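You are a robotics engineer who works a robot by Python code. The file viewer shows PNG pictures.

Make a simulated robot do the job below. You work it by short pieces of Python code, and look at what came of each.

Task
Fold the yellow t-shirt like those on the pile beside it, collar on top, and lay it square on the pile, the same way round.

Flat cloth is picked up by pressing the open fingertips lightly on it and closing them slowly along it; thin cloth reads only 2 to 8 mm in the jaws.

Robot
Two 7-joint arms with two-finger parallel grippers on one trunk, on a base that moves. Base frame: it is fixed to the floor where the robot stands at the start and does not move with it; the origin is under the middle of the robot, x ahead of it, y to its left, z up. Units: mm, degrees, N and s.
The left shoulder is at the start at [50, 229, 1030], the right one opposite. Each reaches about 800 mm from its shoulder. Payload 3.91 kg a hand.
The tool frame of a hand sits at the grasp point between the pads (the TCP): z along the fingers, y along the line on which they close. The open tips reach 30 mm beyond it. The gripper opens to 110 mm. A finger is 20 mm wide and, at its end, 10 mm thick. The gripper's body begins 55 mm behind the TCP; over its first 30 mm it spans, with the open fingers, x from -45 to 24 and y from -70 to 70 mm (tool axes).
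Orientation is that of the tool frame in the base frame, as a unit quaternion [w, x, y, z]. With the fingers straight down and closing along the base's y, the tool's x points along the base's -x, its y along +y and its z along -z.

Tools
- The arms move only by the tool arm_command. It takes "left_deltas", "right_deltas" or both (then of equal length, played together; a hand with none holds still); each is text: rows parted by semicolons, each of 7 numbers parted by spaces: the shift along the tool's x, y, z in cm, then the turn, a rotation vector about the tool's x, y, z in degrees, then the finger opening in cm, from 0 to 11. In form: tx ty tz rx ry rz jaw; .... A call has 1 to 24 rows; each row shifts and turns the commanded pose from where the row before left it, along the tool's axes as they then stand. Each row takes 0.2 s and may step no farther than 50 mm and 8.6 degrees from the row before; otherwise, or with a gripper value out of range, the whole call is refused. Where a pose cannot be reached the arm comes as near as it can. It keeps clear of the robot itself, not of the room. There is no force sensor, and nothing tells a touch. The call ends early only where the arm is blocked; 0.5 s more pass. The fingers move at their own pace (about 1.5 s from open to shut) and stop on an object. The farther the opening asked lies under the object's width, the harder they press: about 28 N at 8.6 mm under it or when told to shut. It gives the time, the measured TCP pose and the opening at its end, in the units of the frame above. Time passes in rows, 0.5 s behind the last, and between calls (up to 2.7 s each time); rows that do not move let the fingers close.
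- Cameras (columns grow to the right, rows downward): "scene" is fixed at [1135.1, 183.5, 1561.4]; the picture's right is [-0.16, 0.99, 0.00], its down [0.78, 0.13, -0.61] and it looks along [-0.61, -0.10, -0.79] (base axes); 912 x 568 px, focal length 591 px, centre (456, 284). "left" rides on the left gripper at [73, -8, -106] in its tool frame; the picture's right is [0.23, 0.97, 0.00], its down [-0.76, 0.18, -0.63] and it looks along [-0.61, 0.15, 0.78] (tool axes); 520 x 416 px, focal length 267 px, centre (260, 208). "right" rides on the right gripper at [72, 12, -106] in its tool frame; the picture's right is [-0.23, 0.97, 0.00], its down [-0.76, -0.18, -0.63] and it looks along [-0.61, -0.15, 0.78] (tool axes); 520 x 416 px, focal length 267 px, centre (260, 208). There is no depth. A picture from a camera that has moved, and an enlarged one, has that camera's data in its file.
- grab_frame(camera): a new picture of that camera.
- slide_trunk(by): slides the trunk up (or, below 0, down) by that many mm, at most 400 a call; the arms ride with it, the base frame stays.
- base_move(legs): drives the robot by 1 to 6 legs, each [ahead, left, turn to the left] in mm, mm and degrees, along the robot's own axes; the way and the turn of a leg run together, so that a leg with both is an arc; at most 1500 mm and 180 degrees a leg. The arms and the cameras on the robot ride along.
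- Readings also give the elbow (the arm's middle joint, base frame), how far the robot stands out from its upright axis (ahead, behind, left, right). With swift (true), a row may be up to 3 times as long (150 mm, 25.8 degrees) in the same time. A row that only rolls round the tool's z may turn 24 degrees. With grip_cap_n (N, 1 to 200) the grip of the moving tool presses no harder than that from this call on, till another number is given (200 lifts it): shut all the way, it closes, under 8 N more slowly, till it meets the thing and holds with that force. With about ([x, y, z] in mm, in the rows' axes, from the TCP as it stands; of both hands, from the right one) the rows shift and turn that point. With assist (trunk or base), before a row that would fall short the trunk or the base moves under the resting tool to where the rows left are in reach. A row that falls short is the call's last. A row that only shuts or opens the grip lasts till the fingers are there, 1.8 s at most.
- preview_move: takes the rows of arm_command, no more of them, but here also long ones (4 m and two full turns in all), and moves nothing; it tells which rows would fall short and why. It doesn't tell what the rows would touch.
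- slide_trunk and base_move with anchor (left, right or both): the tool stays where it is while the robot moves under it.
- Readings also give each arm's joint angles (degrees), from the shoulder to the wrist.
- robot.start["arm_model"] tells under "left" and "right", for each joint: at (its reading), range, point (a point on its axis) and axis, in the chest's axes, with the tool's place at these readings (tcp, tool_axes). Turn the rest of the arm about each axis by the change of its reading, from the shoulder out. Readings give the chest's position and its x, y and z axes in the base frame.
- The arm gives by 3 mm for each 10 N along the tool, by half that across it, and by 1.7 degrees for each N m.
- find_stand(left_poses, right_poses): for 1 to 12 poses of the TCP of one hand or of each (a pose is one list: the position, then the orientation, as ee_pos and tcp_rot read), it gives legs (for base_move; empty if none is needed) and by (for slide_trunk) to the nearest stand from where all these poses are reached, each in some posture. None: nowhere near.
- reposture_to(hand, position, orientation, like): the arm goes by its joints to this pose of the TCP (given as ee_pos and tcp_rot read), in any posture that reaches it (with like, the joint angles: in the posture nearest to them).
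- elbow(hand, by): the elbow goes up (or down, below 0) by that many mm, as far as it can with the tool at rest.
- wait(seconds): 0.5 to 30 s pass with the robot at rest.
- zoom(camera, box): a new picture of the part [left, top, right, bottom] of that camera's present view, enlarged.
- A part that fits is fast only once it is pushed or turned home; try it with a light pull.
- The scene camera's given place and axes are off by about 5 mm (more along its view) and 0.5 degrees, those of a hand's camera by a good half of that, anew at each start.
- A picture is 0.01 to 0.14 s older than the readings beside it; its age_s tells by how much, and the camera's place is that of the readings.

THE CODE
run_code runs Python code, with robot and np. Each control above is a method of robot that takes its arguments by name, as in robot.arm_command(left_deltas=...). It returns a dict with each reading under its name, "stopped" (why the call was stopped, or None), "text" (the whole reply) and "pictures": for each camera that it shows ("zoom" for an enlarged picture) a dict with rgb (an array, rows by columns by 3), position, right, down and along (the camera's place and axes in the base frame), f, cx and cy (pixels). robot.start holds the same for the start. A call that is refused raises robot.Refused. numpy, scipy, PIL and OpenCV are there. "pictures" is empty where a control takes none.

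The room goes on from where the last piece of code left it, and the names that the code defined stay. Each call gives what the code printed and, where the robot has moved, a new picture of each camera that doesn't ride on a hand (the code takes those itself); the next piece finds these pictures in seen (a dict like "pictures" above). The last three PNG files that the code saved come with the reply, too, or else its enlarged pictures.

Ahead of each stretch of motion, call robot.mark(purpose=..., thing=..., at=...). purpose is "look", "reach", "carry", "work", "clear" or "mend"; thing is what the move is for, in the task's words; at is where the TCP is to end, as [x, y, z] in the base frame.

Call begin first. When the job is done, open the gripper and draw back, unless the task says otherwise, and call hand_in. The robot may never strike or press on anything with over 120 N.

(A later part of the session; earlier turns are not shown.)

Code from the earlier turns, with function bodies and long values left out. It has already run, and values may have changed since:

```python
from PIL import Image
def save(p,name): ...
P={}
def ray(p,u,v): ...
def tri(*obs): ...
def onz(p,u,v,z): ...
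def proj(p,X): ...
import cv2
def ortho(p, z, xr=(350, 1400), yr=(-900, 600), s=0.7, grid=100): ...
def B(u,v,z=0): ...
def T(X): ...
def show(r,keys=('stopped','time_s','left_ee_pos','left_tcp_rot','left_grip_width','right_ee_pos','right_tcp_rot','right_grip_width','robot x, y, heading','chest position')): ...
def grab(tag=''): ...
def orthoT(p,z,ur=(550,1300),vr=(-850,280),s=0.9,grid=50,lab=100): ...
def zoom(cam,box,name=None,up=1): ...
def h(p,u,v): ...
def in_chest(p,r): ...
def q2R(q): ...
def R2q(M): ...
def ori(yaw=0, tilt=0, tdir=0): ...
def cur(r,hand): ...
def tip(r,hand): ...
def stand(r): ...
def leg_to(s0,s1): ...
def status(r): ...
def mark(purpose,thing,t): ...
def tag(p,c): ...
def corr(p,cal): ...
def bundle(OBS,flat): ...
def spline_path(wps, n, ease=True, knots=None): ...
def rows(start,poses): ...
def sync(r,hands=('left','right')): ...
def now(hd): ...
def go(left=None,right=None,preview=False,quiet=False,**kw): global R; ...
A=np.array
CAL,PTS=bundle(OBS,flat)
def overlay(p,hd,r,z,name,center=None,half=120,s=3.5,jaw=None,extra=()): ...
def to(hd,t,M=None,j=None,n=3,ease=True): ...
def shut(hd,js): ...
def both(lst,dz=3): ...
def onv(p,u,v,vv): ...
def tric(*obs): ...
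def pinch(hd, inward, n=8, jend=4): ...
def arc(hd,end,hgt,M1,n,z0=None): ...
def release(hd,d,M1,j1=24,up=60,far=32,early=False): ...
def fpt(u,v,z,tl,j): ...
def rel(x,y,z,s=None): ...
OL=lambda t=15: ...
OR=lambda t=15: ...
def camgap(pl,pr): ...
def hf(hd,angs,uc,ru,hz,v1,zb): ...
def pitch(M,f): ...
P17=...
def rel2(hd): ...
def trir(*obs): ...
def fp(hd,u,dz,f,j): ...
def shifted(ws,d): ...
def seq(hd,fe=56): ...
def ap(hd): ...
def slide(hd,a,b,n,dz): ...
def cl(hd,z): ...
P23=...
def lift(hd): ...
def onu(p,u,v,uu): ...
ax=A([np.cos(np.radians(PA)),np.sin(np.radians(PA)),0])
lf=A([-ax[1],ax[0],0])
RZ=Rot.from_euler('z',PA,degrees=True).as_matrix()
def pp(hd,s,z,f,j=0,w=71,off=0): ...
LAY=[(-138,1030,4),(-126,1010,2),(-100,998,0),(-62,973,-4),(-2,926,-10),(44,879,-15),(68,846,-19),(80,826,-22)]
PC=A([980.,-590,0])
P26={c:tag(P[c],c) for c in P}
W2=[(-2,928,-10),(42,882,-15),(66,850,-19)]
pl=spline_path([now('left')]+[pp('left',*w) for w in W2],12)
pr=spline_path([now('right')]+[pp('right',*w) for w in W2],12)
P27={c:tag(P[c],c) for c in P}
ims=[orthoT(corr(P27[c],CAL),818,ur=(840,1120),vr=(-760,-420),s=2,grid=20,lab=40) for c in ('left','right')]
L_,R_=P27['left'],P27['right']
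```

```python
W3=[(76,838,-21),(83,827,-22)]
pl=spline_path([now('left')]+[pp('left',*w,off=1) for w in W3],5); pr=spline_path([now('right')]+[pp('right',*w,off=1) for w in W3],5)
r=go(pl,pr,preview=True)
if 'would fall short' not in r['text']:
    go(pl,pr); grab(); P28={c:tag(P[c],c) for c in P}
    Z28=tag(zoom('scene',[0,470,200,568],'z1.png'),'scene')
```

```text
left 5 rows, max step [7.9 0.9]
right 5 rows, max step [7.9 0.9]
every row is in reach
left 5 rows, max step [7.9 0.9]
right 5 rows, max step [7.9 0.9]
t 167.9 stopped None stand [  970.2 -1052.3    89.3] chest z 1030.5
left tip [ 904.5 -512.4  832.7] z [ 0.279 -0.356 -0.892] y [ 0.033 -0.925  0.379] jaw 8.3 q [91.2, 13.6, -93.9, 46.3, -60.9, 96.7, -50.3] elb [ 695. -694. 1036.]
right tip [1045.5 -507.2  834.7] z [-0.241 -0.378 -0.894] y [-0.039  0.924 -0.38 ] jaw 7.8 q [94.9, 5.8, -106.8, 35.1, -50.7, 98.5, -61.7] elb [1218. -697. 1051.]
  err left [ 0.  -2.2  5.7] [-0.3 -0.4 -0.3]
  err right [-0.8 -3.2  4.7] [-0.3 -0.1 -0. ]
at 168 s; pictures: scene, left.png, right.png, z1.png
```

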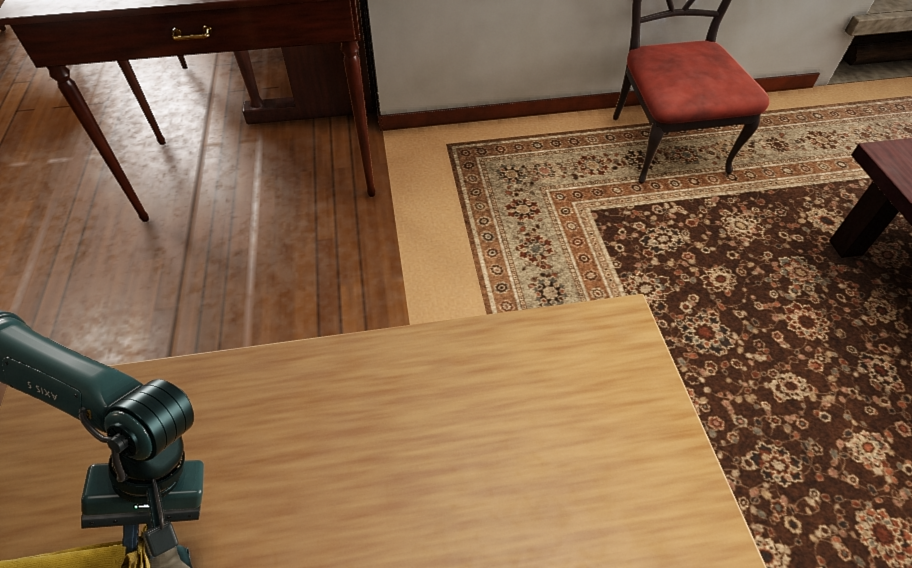

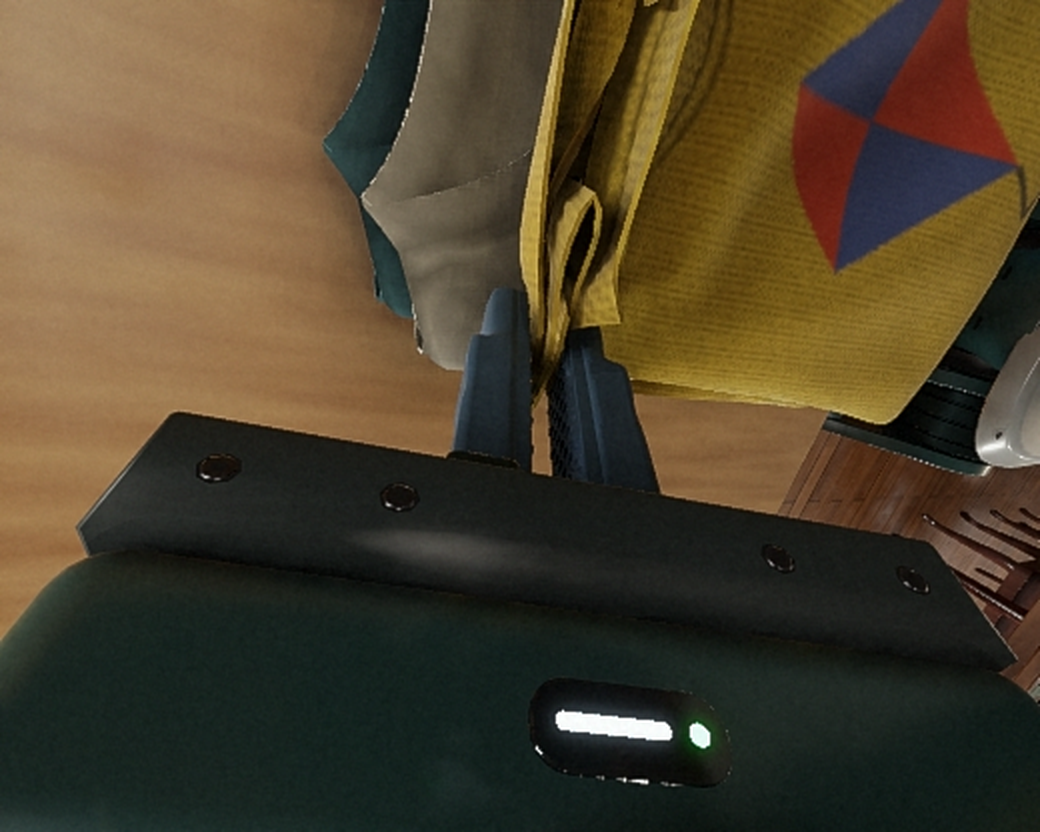

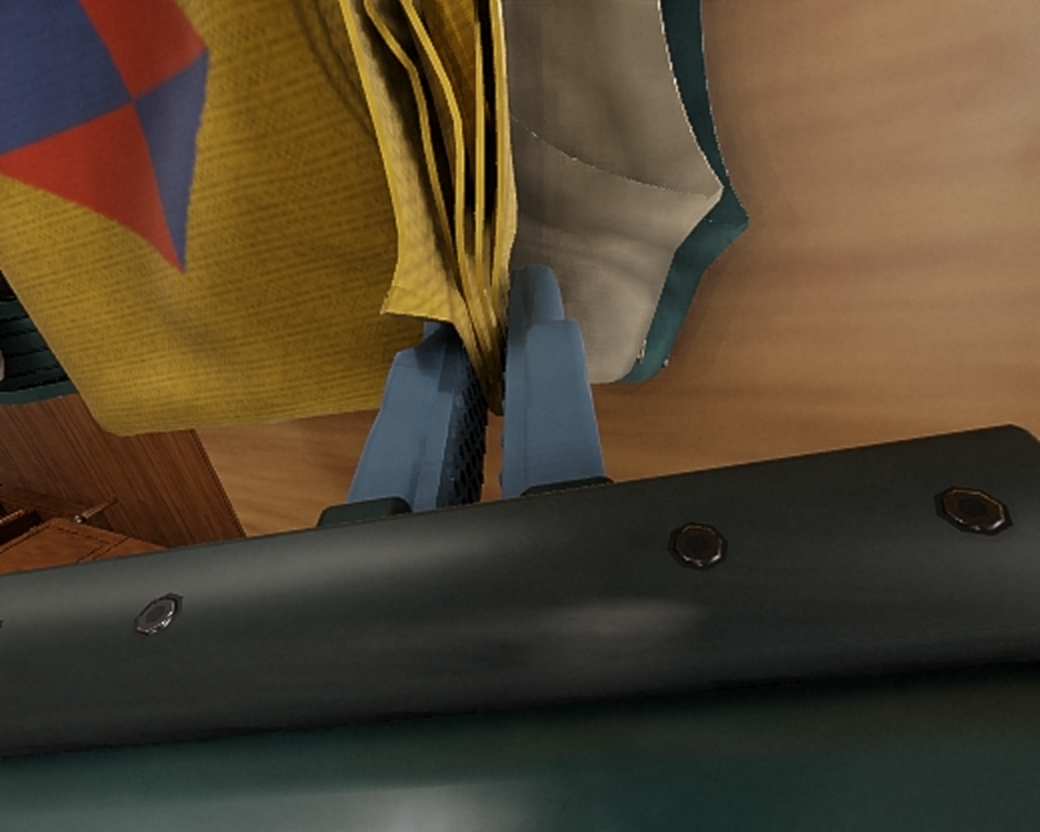

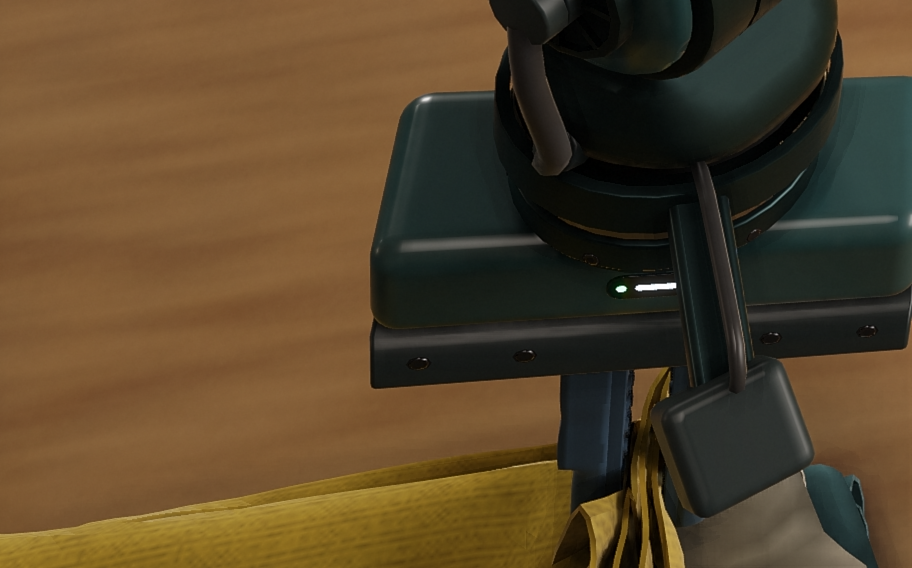

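```python
W4=[(83,836,-22,16),(88,841,-21,24),(100,852,-18,28),(114,868,-14,30),(122,895,-10,34),(122,935,-6,40)]
kn=[0,2,4,6,8,10.5,14]
pl=spline_path([now('left')]+[pp('left',*w,off=1) for w in W4],14,knots=kn,ease=False); pr=spline_path([now('right')]+[pp('right',*w,off=1) for w in W4],14,knots=kn,ease=False)
r=go(pl,pr,preview=True)
if 'would fall short' not in r['text']:
    mark('clear','folded yellow t-shirt',(895,-468,964))
    go(pl,pr); grab(); P29={c:tag(P[c],c) for c in P}
    Z29=tag(zoom('scene',[0,470,200,568],'z1.png'),'scene')
```

```text
left 14 rows, max step [11.8  2. ]
right 14 rows, max step [11.8  2. ]
every row is in reach
left 14 rows, max step [11.8  2. ]
right 14 rows, max step [11.8  2. ]
t 171.5 stopped None stand [  970.3 -1052.2    89.3] chest z 1030.0
left tip [ 902.2 -471.8  935.4] z [ 0.262 -0.089 -0.961] y [ 0.041 -0.994  0.103] jaw 39.8 q [102.8, 15.2, -91.9, 50.2, -66.1, 93.9, -48.9] elb [ 686. -703. 1097.]
right tip [1044.  -466.1  938.8] z [-0.251 -0.115 -0.961] y [-0.046  0.993 -0.107] jaw 40.3 q [106.7, 8.2, -104.0, 39.7, -54.6, 93.9, -60.8] elb [1231. -709. 1115.]
  err left [-0.5 -0.5  0.4] [ 0.1  0.1 -0.1]
  err right [-0.6 -1.1  0.8] [-0.1 -0.2  0.2]
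at 172 s; pictures: scene, left.png, right.png, z1.png
```

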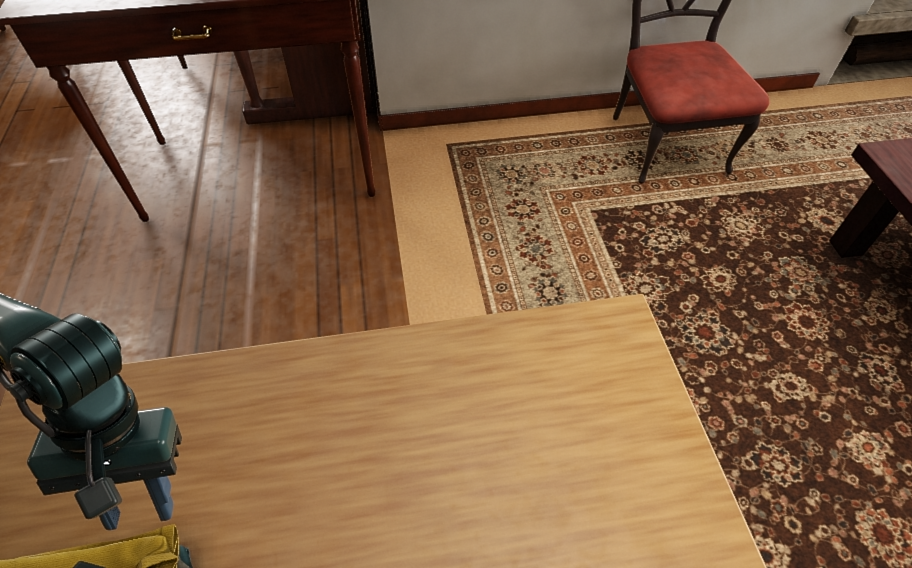

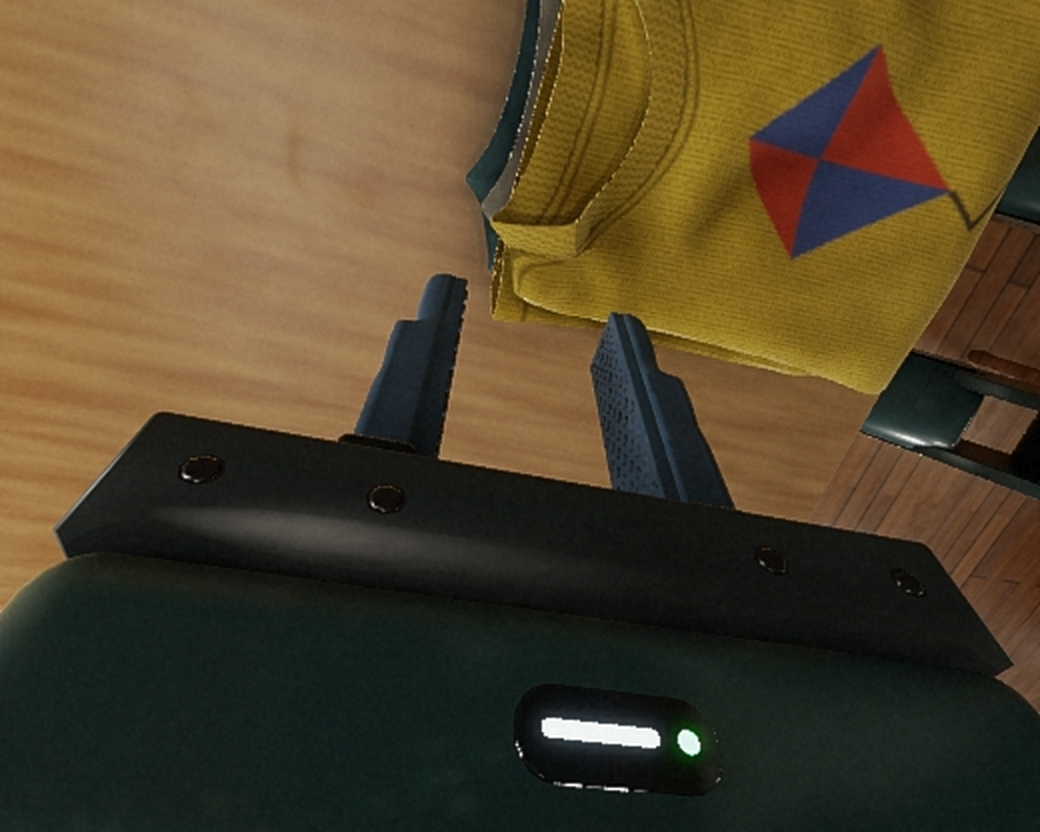

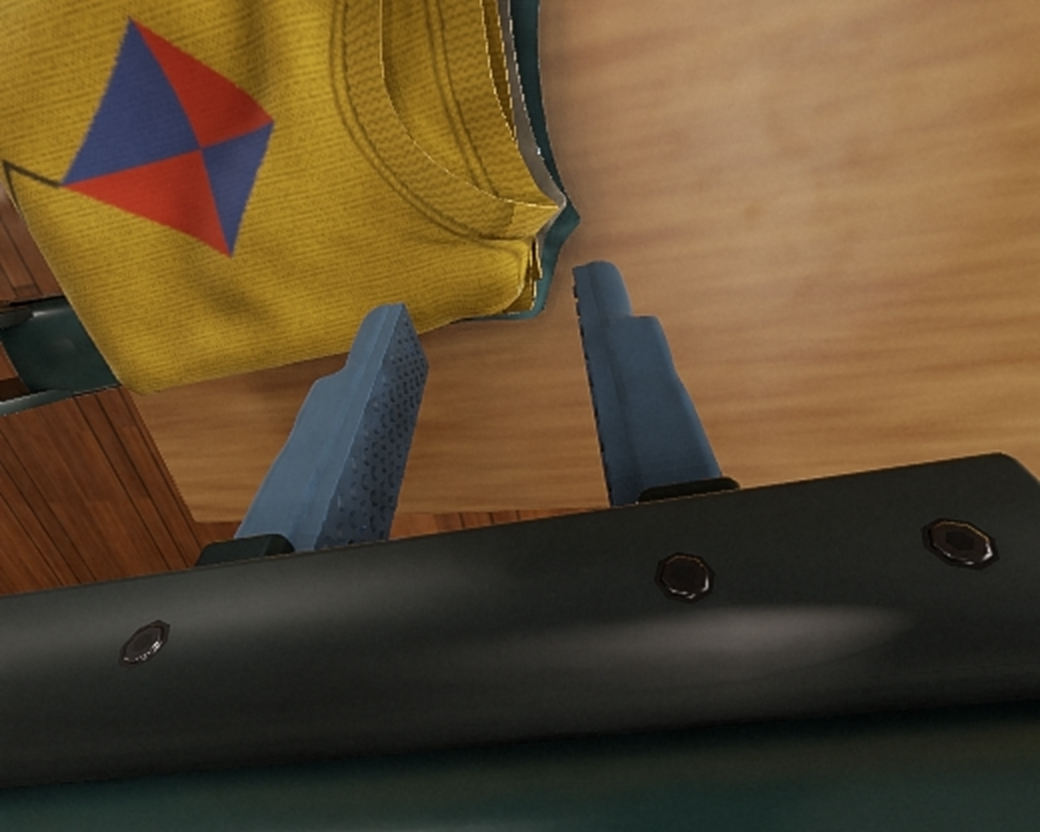

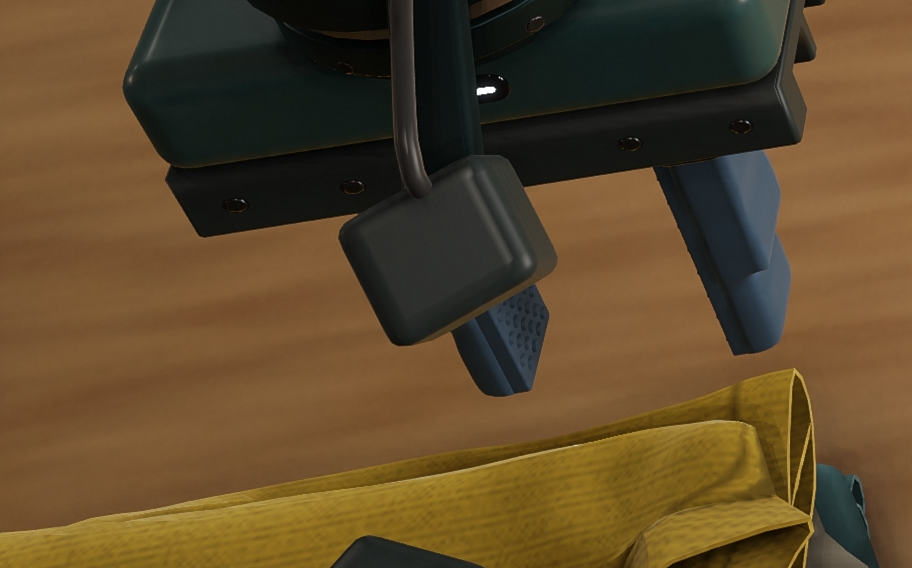

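```python
L_,R_=P29['left'],P29['right']
for nm,a,b in (('kite c',(821,159),(200,149)),('top',(750,139),(274,123)),('bot',(951,192),(62,184)),('far',(881,45),(231,256)),('near',(792,259),(131,18)),('tail',(970,229),(5,162))):
    print(nm,tric(h(L_,*a),h(R_,*b)))
print('neck near',tric(h(L_,493,224),(Z29,812,522)),'hem near',tric(h(L_,492,319),(Z29,795,369)),'shoulder near',tric(h(L_,516,294),(Z29,750,423)))
print('fold near',tric(h(L_,880,393),h(P28['left'],890,423)),'fold far',tric(h(R_,140,394),h(P28['right'],112,435)))
print('neck far',[T(onz(corr(R_,CAL),560/2,207/2,z)).round(0).tolist() for z in (825,835)])
ims=[orthoT(corr(P29[c],CAL),838,ur=(840,1120),vr=(-760,-420),s=2,grid=20,lab=40) for c in ('left','right')]
for im in ims:
    pts=A([(877,-493),(921,-464),(975,-472),(1029,-459),(1075,-487),(1080,-690),(985,-707),(891,-700)])
    cv2.polylines(im,[np.int32([[(-420-v)*2,(1120-u)*2] for u,v in pts])],True,(255,255,255),1)
Image.fromarray(np.hstack(ims)).save('o.png')
zoom('left',[220,0,520,240],'z1.png',2);zoom('right',[0,0,300,240],'z2.png',2)
```

```text
kite c (array([ 981.2, -595.7,  851.3]), [0.3, 0.3])
top (array([ 978.6, -559.3,  853.3]), [0.5, 0.5])
bot (array([ 984.3, -654.2,  863.4]), [0.3, 0.3])
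far (array([1021.9, -592.6,  860.7]), [0.2, 0.2])
near (array([ 939.4, -596.8,  860.4]), [0.2, 0.2])
tail (array([ 973. , -671.1,  866.7]), [0.1, 0.1])
neck near (array([ 917. , -464.8,  839.2]), [0.7, 0.7]) hem near (array([ 874. , -477.3,  828.6]), [0.0, 0.0]) shoulder near (array([ 890.1, -483. ,  839.4]), [0.6, 0.6])
fold near (array([ 887.9, -693.7,  848.3]), [0.3, 0.3]) fold far (array([1077.2, -670.9,  858.8]), [0.3, 0.3])
neck far [[1027.0, -460.0, 825.0], [1026.0, -459.0, 835.0]]
at 172 s; pictures: o.png, z1.png, z2.png
```

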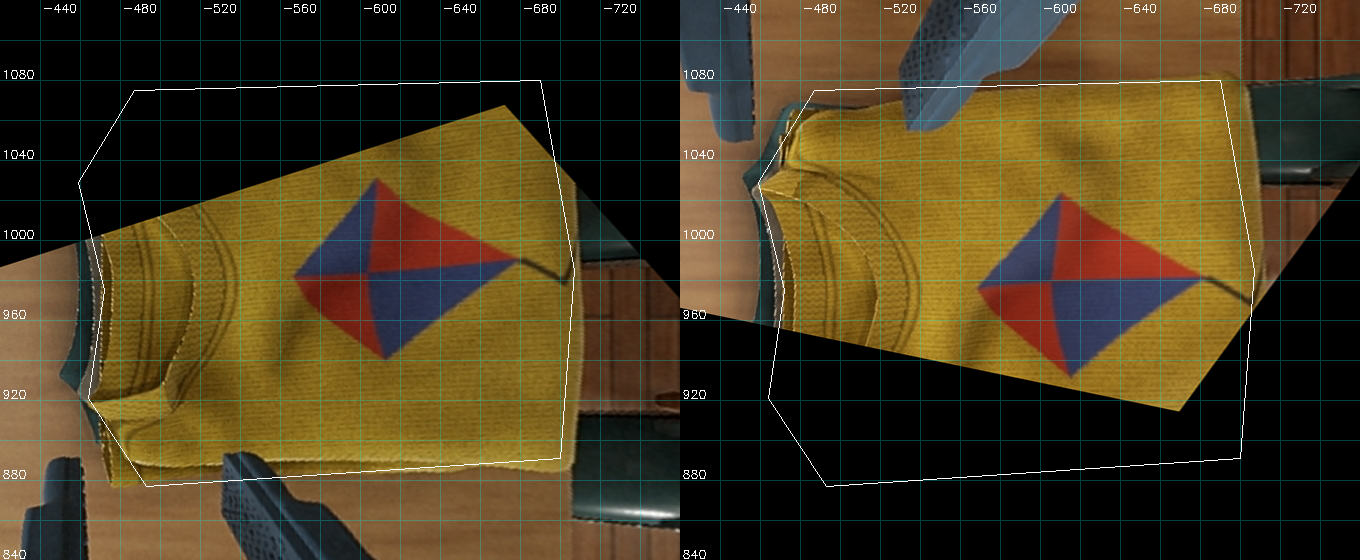

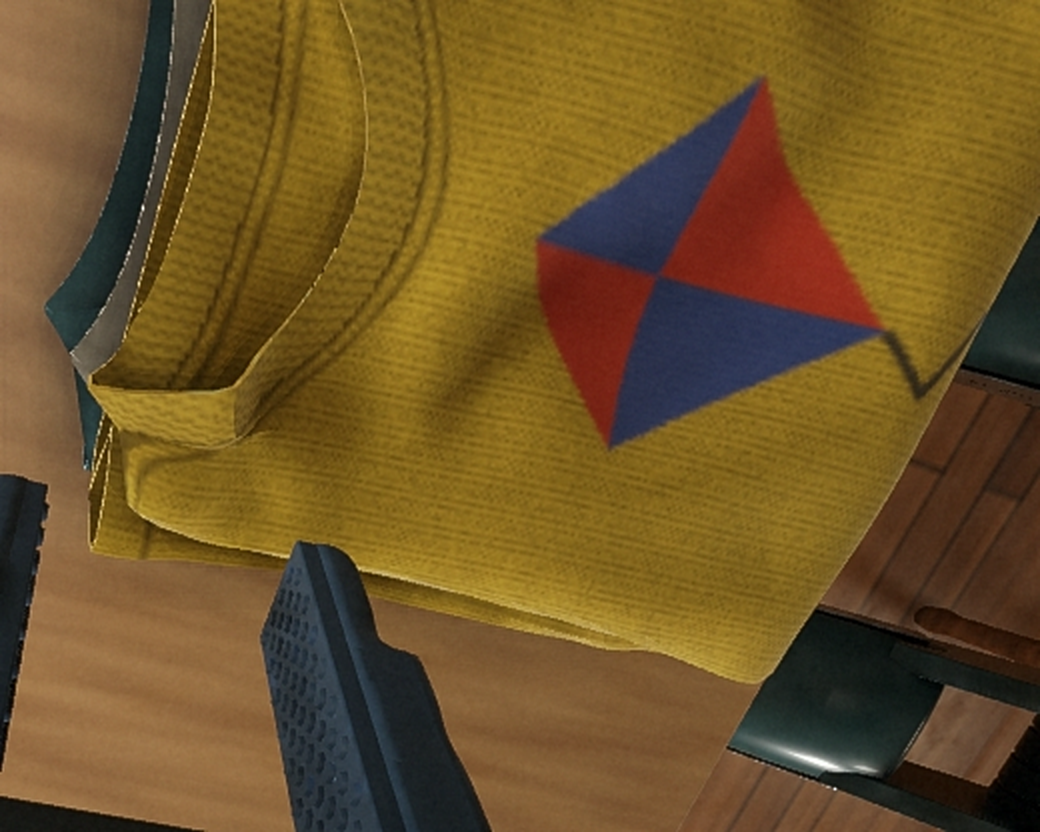

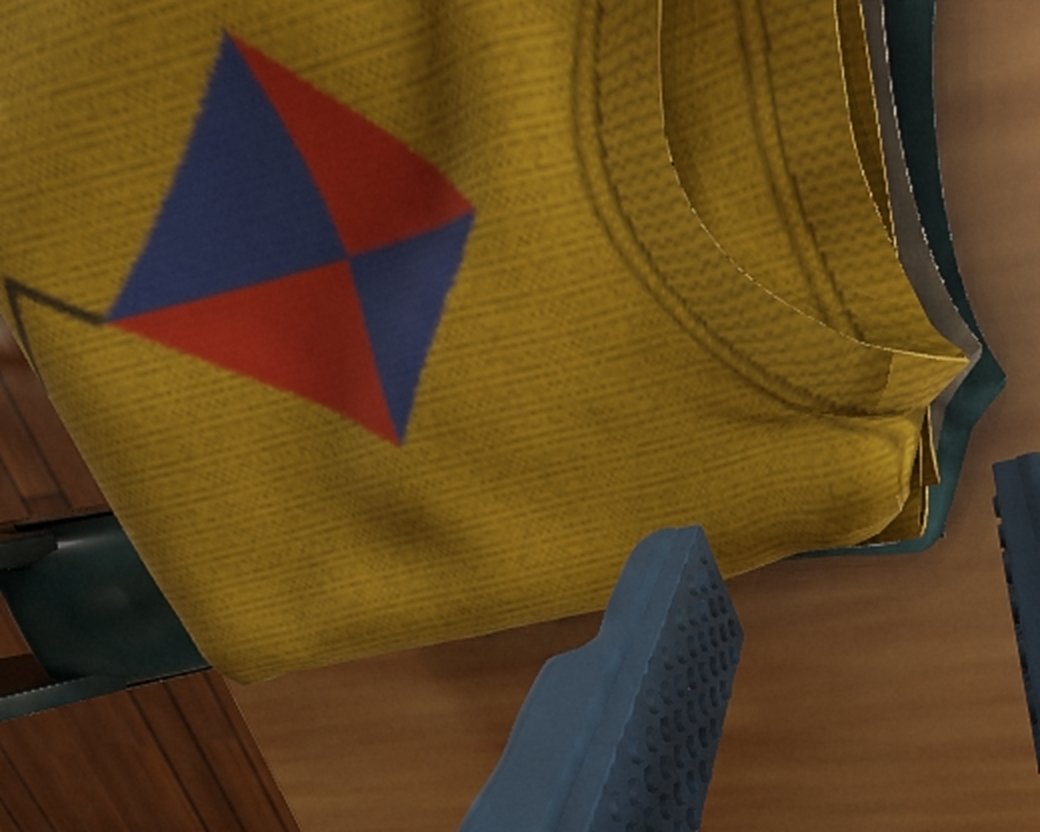

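```python
for nm,p,px in (('L',P23['left'],(183,60)),('L',P23['left'],(176,215)),('R',P23['right'],(838,60)),('R',P23['right'],(826,255))):
    print(nm,[onu(corr(p,CAL),px[0]/2,px[1]/2,uu).round(0).tolist() for uu in (740,755,770)])
for nm,p,px in (('L',P17['left'],(85,60)),('R',P17['right'],(942,40))):
    print(nm,[onu(corr(p,CAL),px[0]/2,px[1]/2,uu).round(0).tolist() for uu in (815,830,845)])
Z30=tag(zoom('scene',[0,490,200,568],'z1.png'),'scene')
```

```text
L [[740.0, -103.0, 816.0], [755.0, -103.0, 811.0], [770.0, -104.0, 806.0]]
L [[740.0, -47.0, 819.0], [755.0, -45.0, 814.0], [770.0, -42.0, 809.0]]
R [[740.0, -146.0, 823.0], [755.0, -145.0, 818.0], [770.0, -144.0, 813.0]]
R [[740.0, -213.0, 820.0], [755.0, -217.0, 814.0], [770.0, -220.0, 809.0]]
L [[815.0, -90.0, 820.0], [830.0, -90.0, 814.0], [845.0, -91.0, 807.0]]
R [[815.0, -150.0, 827.0], [830.0, -149.0, 821.0], [845.0, -148.0, 814.0]]
at 172 s; pictures: z1.png
```

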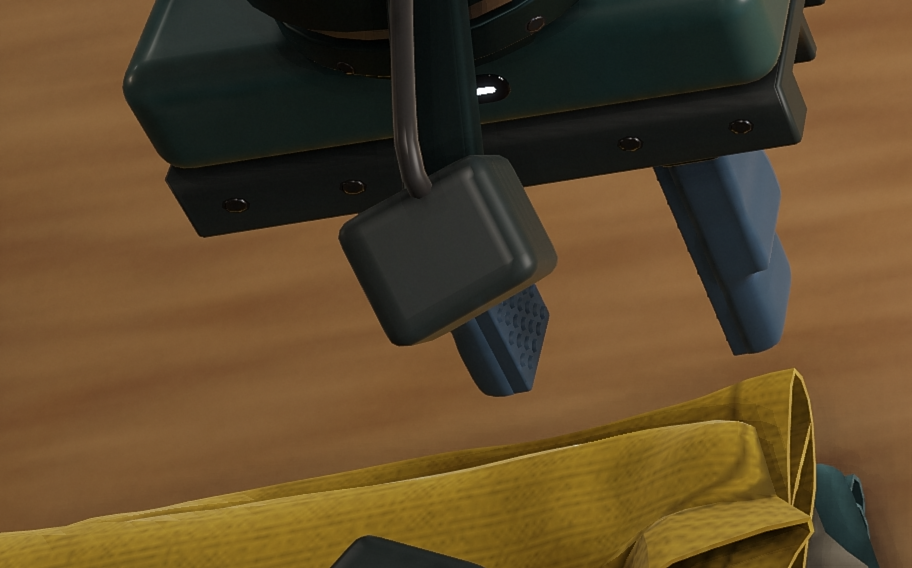

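```python
def pq(hd,s,z,j,w=54,lean=22):
    sg=1 if hd=='left' else -1
    return (PC+ax*s+lf*sg*w+[0,0,z+(0 if hd=='left' else 3)],RZ@(OL(lean) if hd=='left' else OR(lean)),j)
def pat(hd): return spline_path([now(hd),pq(hd,10,925,30,62,19),pq(hd,-66,895,22),pq(hd,-76,866,20),pq(hd,-79,837,20)],17,knots=[0,4.5,9,12,17])
pl,pr=pat('left'),pat('right'); print(camgap(pl,pr))
r=go(pl,pr,preview=True)
if 'would fall short' not in r['text']:
    mark('work','folded yellow t-shirt: pat the fold flat',(918,-672,865))
    go(pl,pr); grab()
```

```text
(np.float64(67.83102808721623), np.float64(256.70593640096905))
left 17 rows, max step [30.2  1.8]
right 17 rows, max step [30.2  1.8]
every row is in reach
left 17 rows, max step [30.2  1.8]
right 17 rows, max step [30.2  1.8]
t 175.4 stopped None stand [  970.3 -1052.2    89.3] chest z 1030.2
left tip [ 928.9 -671.5  837.5] z [ 0.377  0.017 -0.926] y [ 0.046 -0.999  0.   ] jaw 20.3 q [99.1, 41.4, -98.1, 119.8, -81.4, 62.9, -10.0] elb [ 556. -755. 1067.]
right tip [1036.7 -667.8  840.7] z [-0.374 -0.019 -0.927] y [-0.042  0.999 -0.003] jaw 20.5 q [111.3, 40.1, -112.0, 117.0, -69.4, 55.6, -24.6] elb [1390. -774. 1114.]
  err left [-0.6 -0.2  0.5] [-0.  -0.2  0.1]
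  err right [-0.7 -1.2  0.7] [-0.2 -0.  -0.1]
at 175 s; pictures: scene, left.png, right.png
```

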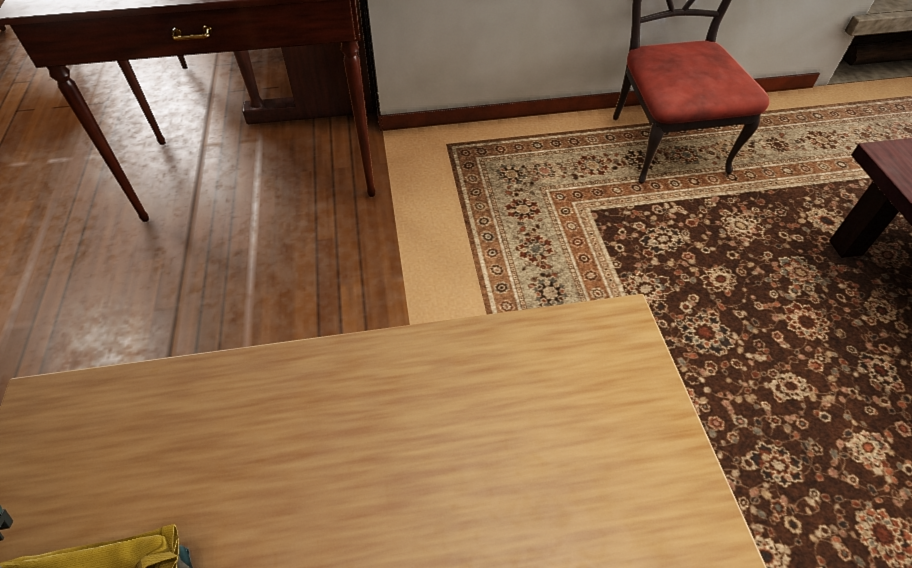

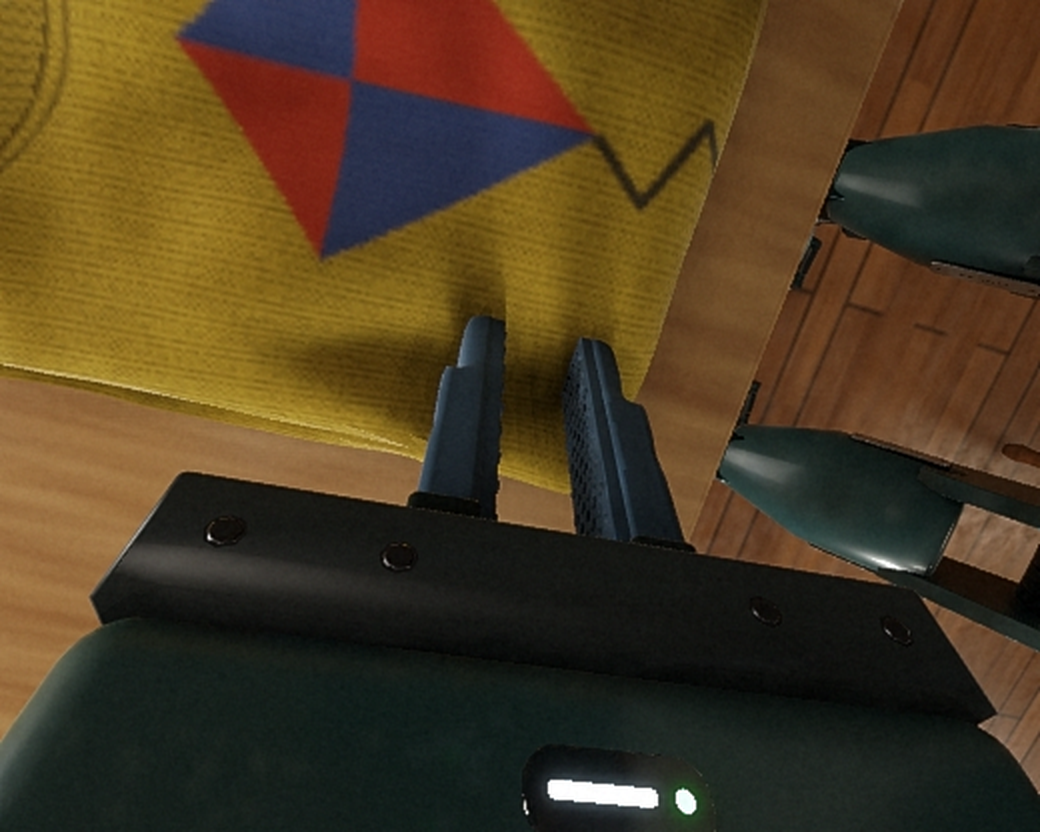

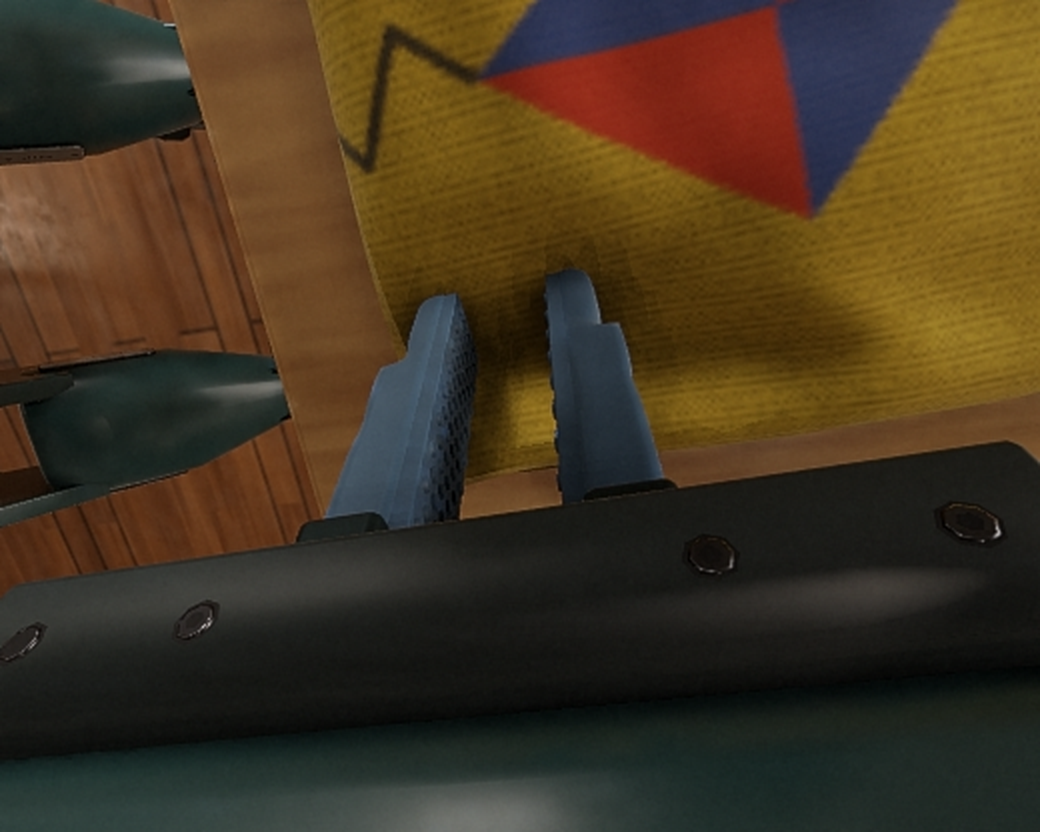

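```python
def up(hd): return [pq(hd,-79,835,20),pq(hd,-79,833,20),pq(hd,-79,833,20)]+spline_path([pq(hd,-79,833,20),pq(hd,-79,880,24),pq(hd,-74,950,70,68,19),pq(hd,-70,1010,110,85,16)],12)
pl,pr=up('left'),up('right'); print(camgap(pl,pr))
r=go(pl,pr,preview=True)
if 'would fall short' not in r['text']:
    mark('clear','folded yellow t-shirt',(890,-664,1039))
    go(pl,pr); grab(); P31={c:tag(P[c],c) for c in P}
```

```text
(np.float64(69.86384189592913), np.float64(270.6527915246166))
left 15 rows, max step [18.4  0.9]
right 15 rows, max step [18.4  0.9]
every row is in reach
left 15 rows, max step [18.4  0.9]
right 15 rows, max step [18.4  0.9]
t 178.9 stopped None stand [  970.3 -1052.2    89.3] chest z 1029.9
left tip [ 897.4 -664.5 1010.7] z [ 0.28   0.014 -0.96 ] y [ 0.039 -0.999 -0.003] jaw 109.7 q [116.6, 39.4, -86.0, 107.0, -59.6, 87.5, -15.1] elb [ 565. -773. 1144.]
right tip [1067.6 -657.2 1013.1] z [-0.278 -0.013 -0.961] y [-0.041  0.999 -0.001] jaw 110.0 q [127.7, 39.1, -101.1, 103.5, -50.7, 82.3, -29.9] elb [1384. -807. 1182.]
  err left [-0.7 -0.9  0.7] [ 0.2 -0.3 -0.3]
  err right [-0.4 -1.   0.1] [-0.1  0.1 -0.2]
at 179 s; pictures: scene, left.png, right.png
```

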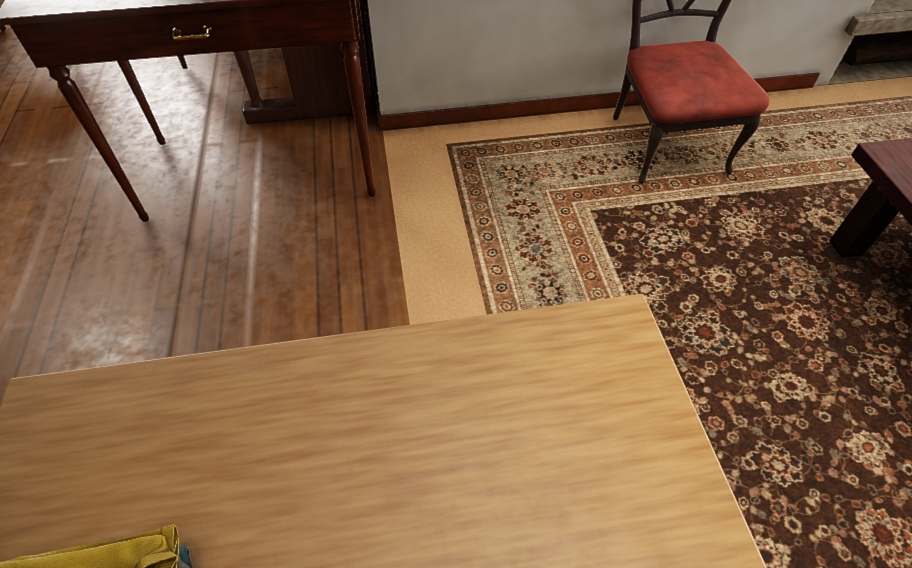

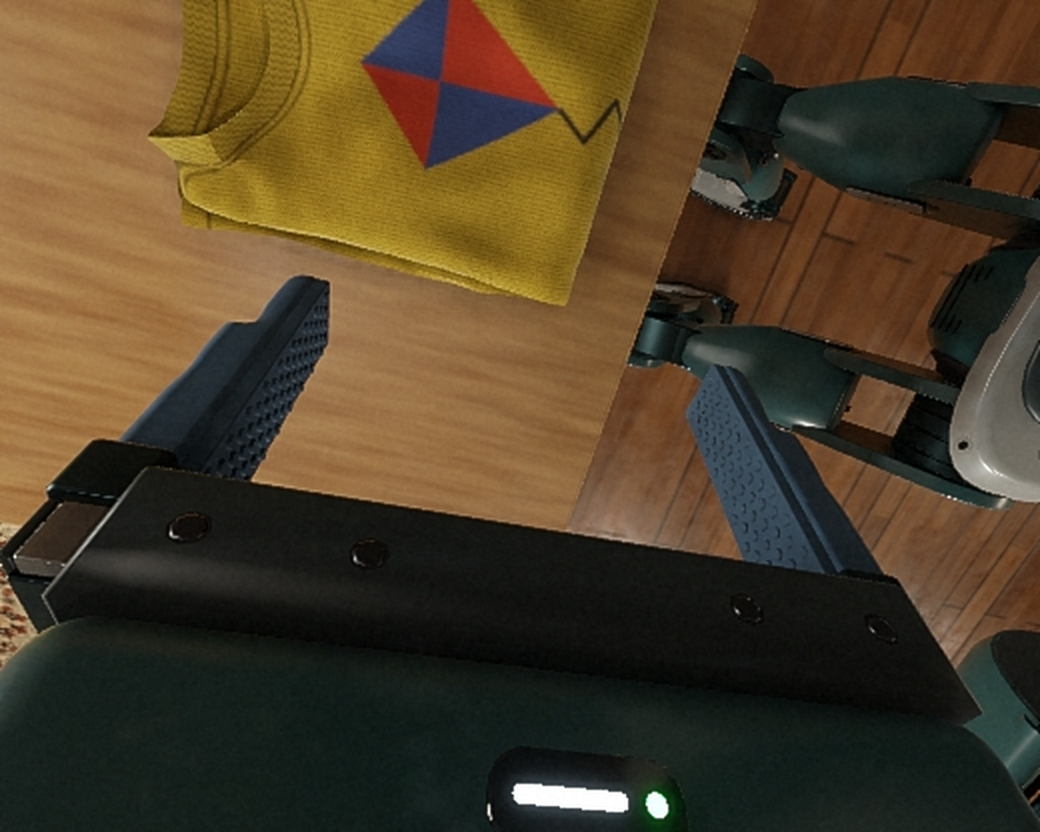

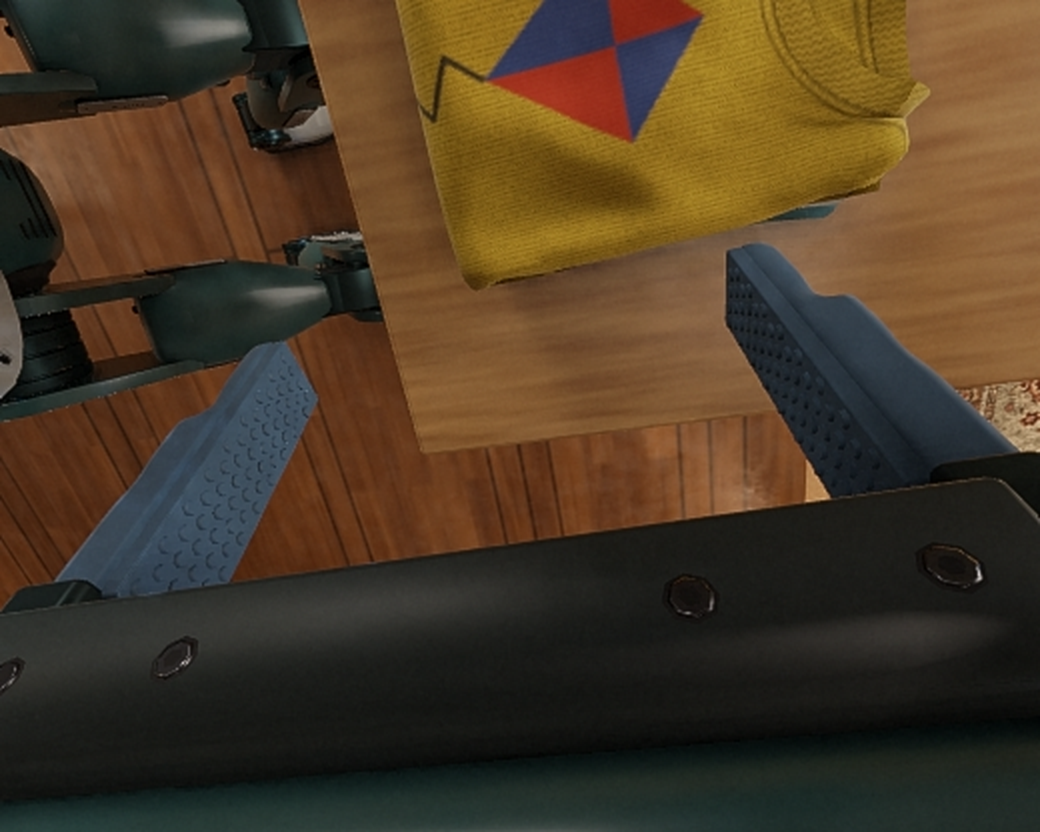

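```python
L_,R_=P31['left'],P31['right']
for nm,a,b in (('kite c',(441,79),(615,47)),('top',(360,62),(705,15)),('bot',(558,108),(487,79)),('tail1',(584,143),(443,57)),('tail2',(618,101),(435,121))):
    print(nm,tric(h(L_,*a),h(R_,*b)))
print('near kite',tric(h(L_,428,169),h(P29['left'],792,259)),'far kite',tric(h(R_,634,142),h(P29['right'],231,256)))
print('fold corners',T(onz(corr(L_,CAL),566/2,305/2,842)).round(0),T(onz(corr(R_,CAL),476/2,290/2,842)).round(0))
ims=[orthoT(corr(P31[c],CAL),842,ur=(840,1120),vr=(-760,-420),s=2,grid=20,lab=40) for c in ('left','right')]
for im in ims: cv2.polylines(im,[np.int32([[(-420-v)*2,(1120-u)*2] for u,v in pts])],True,(255,255,255),1)
Image.fromarray(np.hstack(ims)).save('o.png')
Zf=zoom('scene',[0,418,240,568],'z1.png')
```

```text
kite c (array([ 981.3, -606. ,  843.9]), [1.0, 1.0])
top (array([ 977. , -565.7,  845.7]), [1.3, 1.3])
bot (array([ 984.2, -667. ,  851.6]), [0.9, 0.9])
tail1 (array([ 972.3, -684.9,  853.9]), [0.7, 0.7])
tail2 (array([ 996.4, -696.1,  848.7]), [1.1, 1.1])
near kite (array([ 939.1, -609.2,  843.3]), [0.6, 0.6]) far kite (array([1022.6, -600.8,  850.3]), [0.2, 0.2])
fold corners [ 888. -704.  842.] [1081. -693.  842.]
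at 179 s; pictures: o.png, z1.png
```

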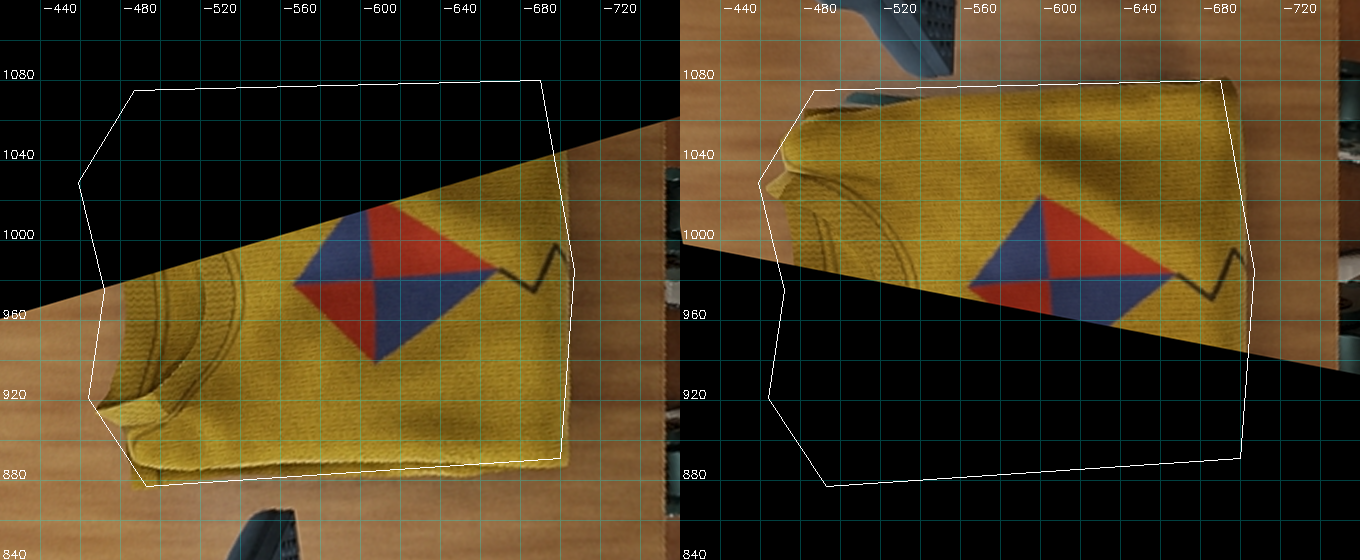

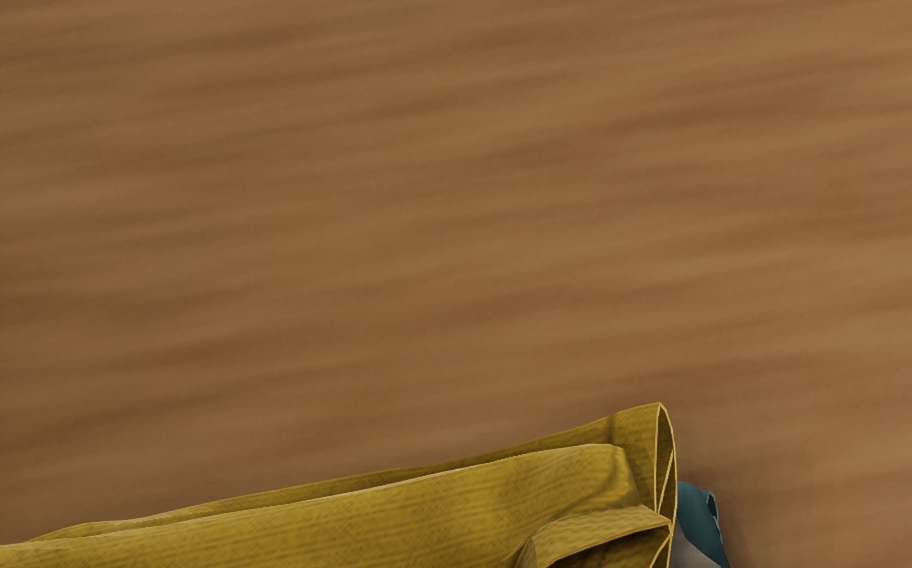

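Request:
hand_in()

```text
Handed in.
```

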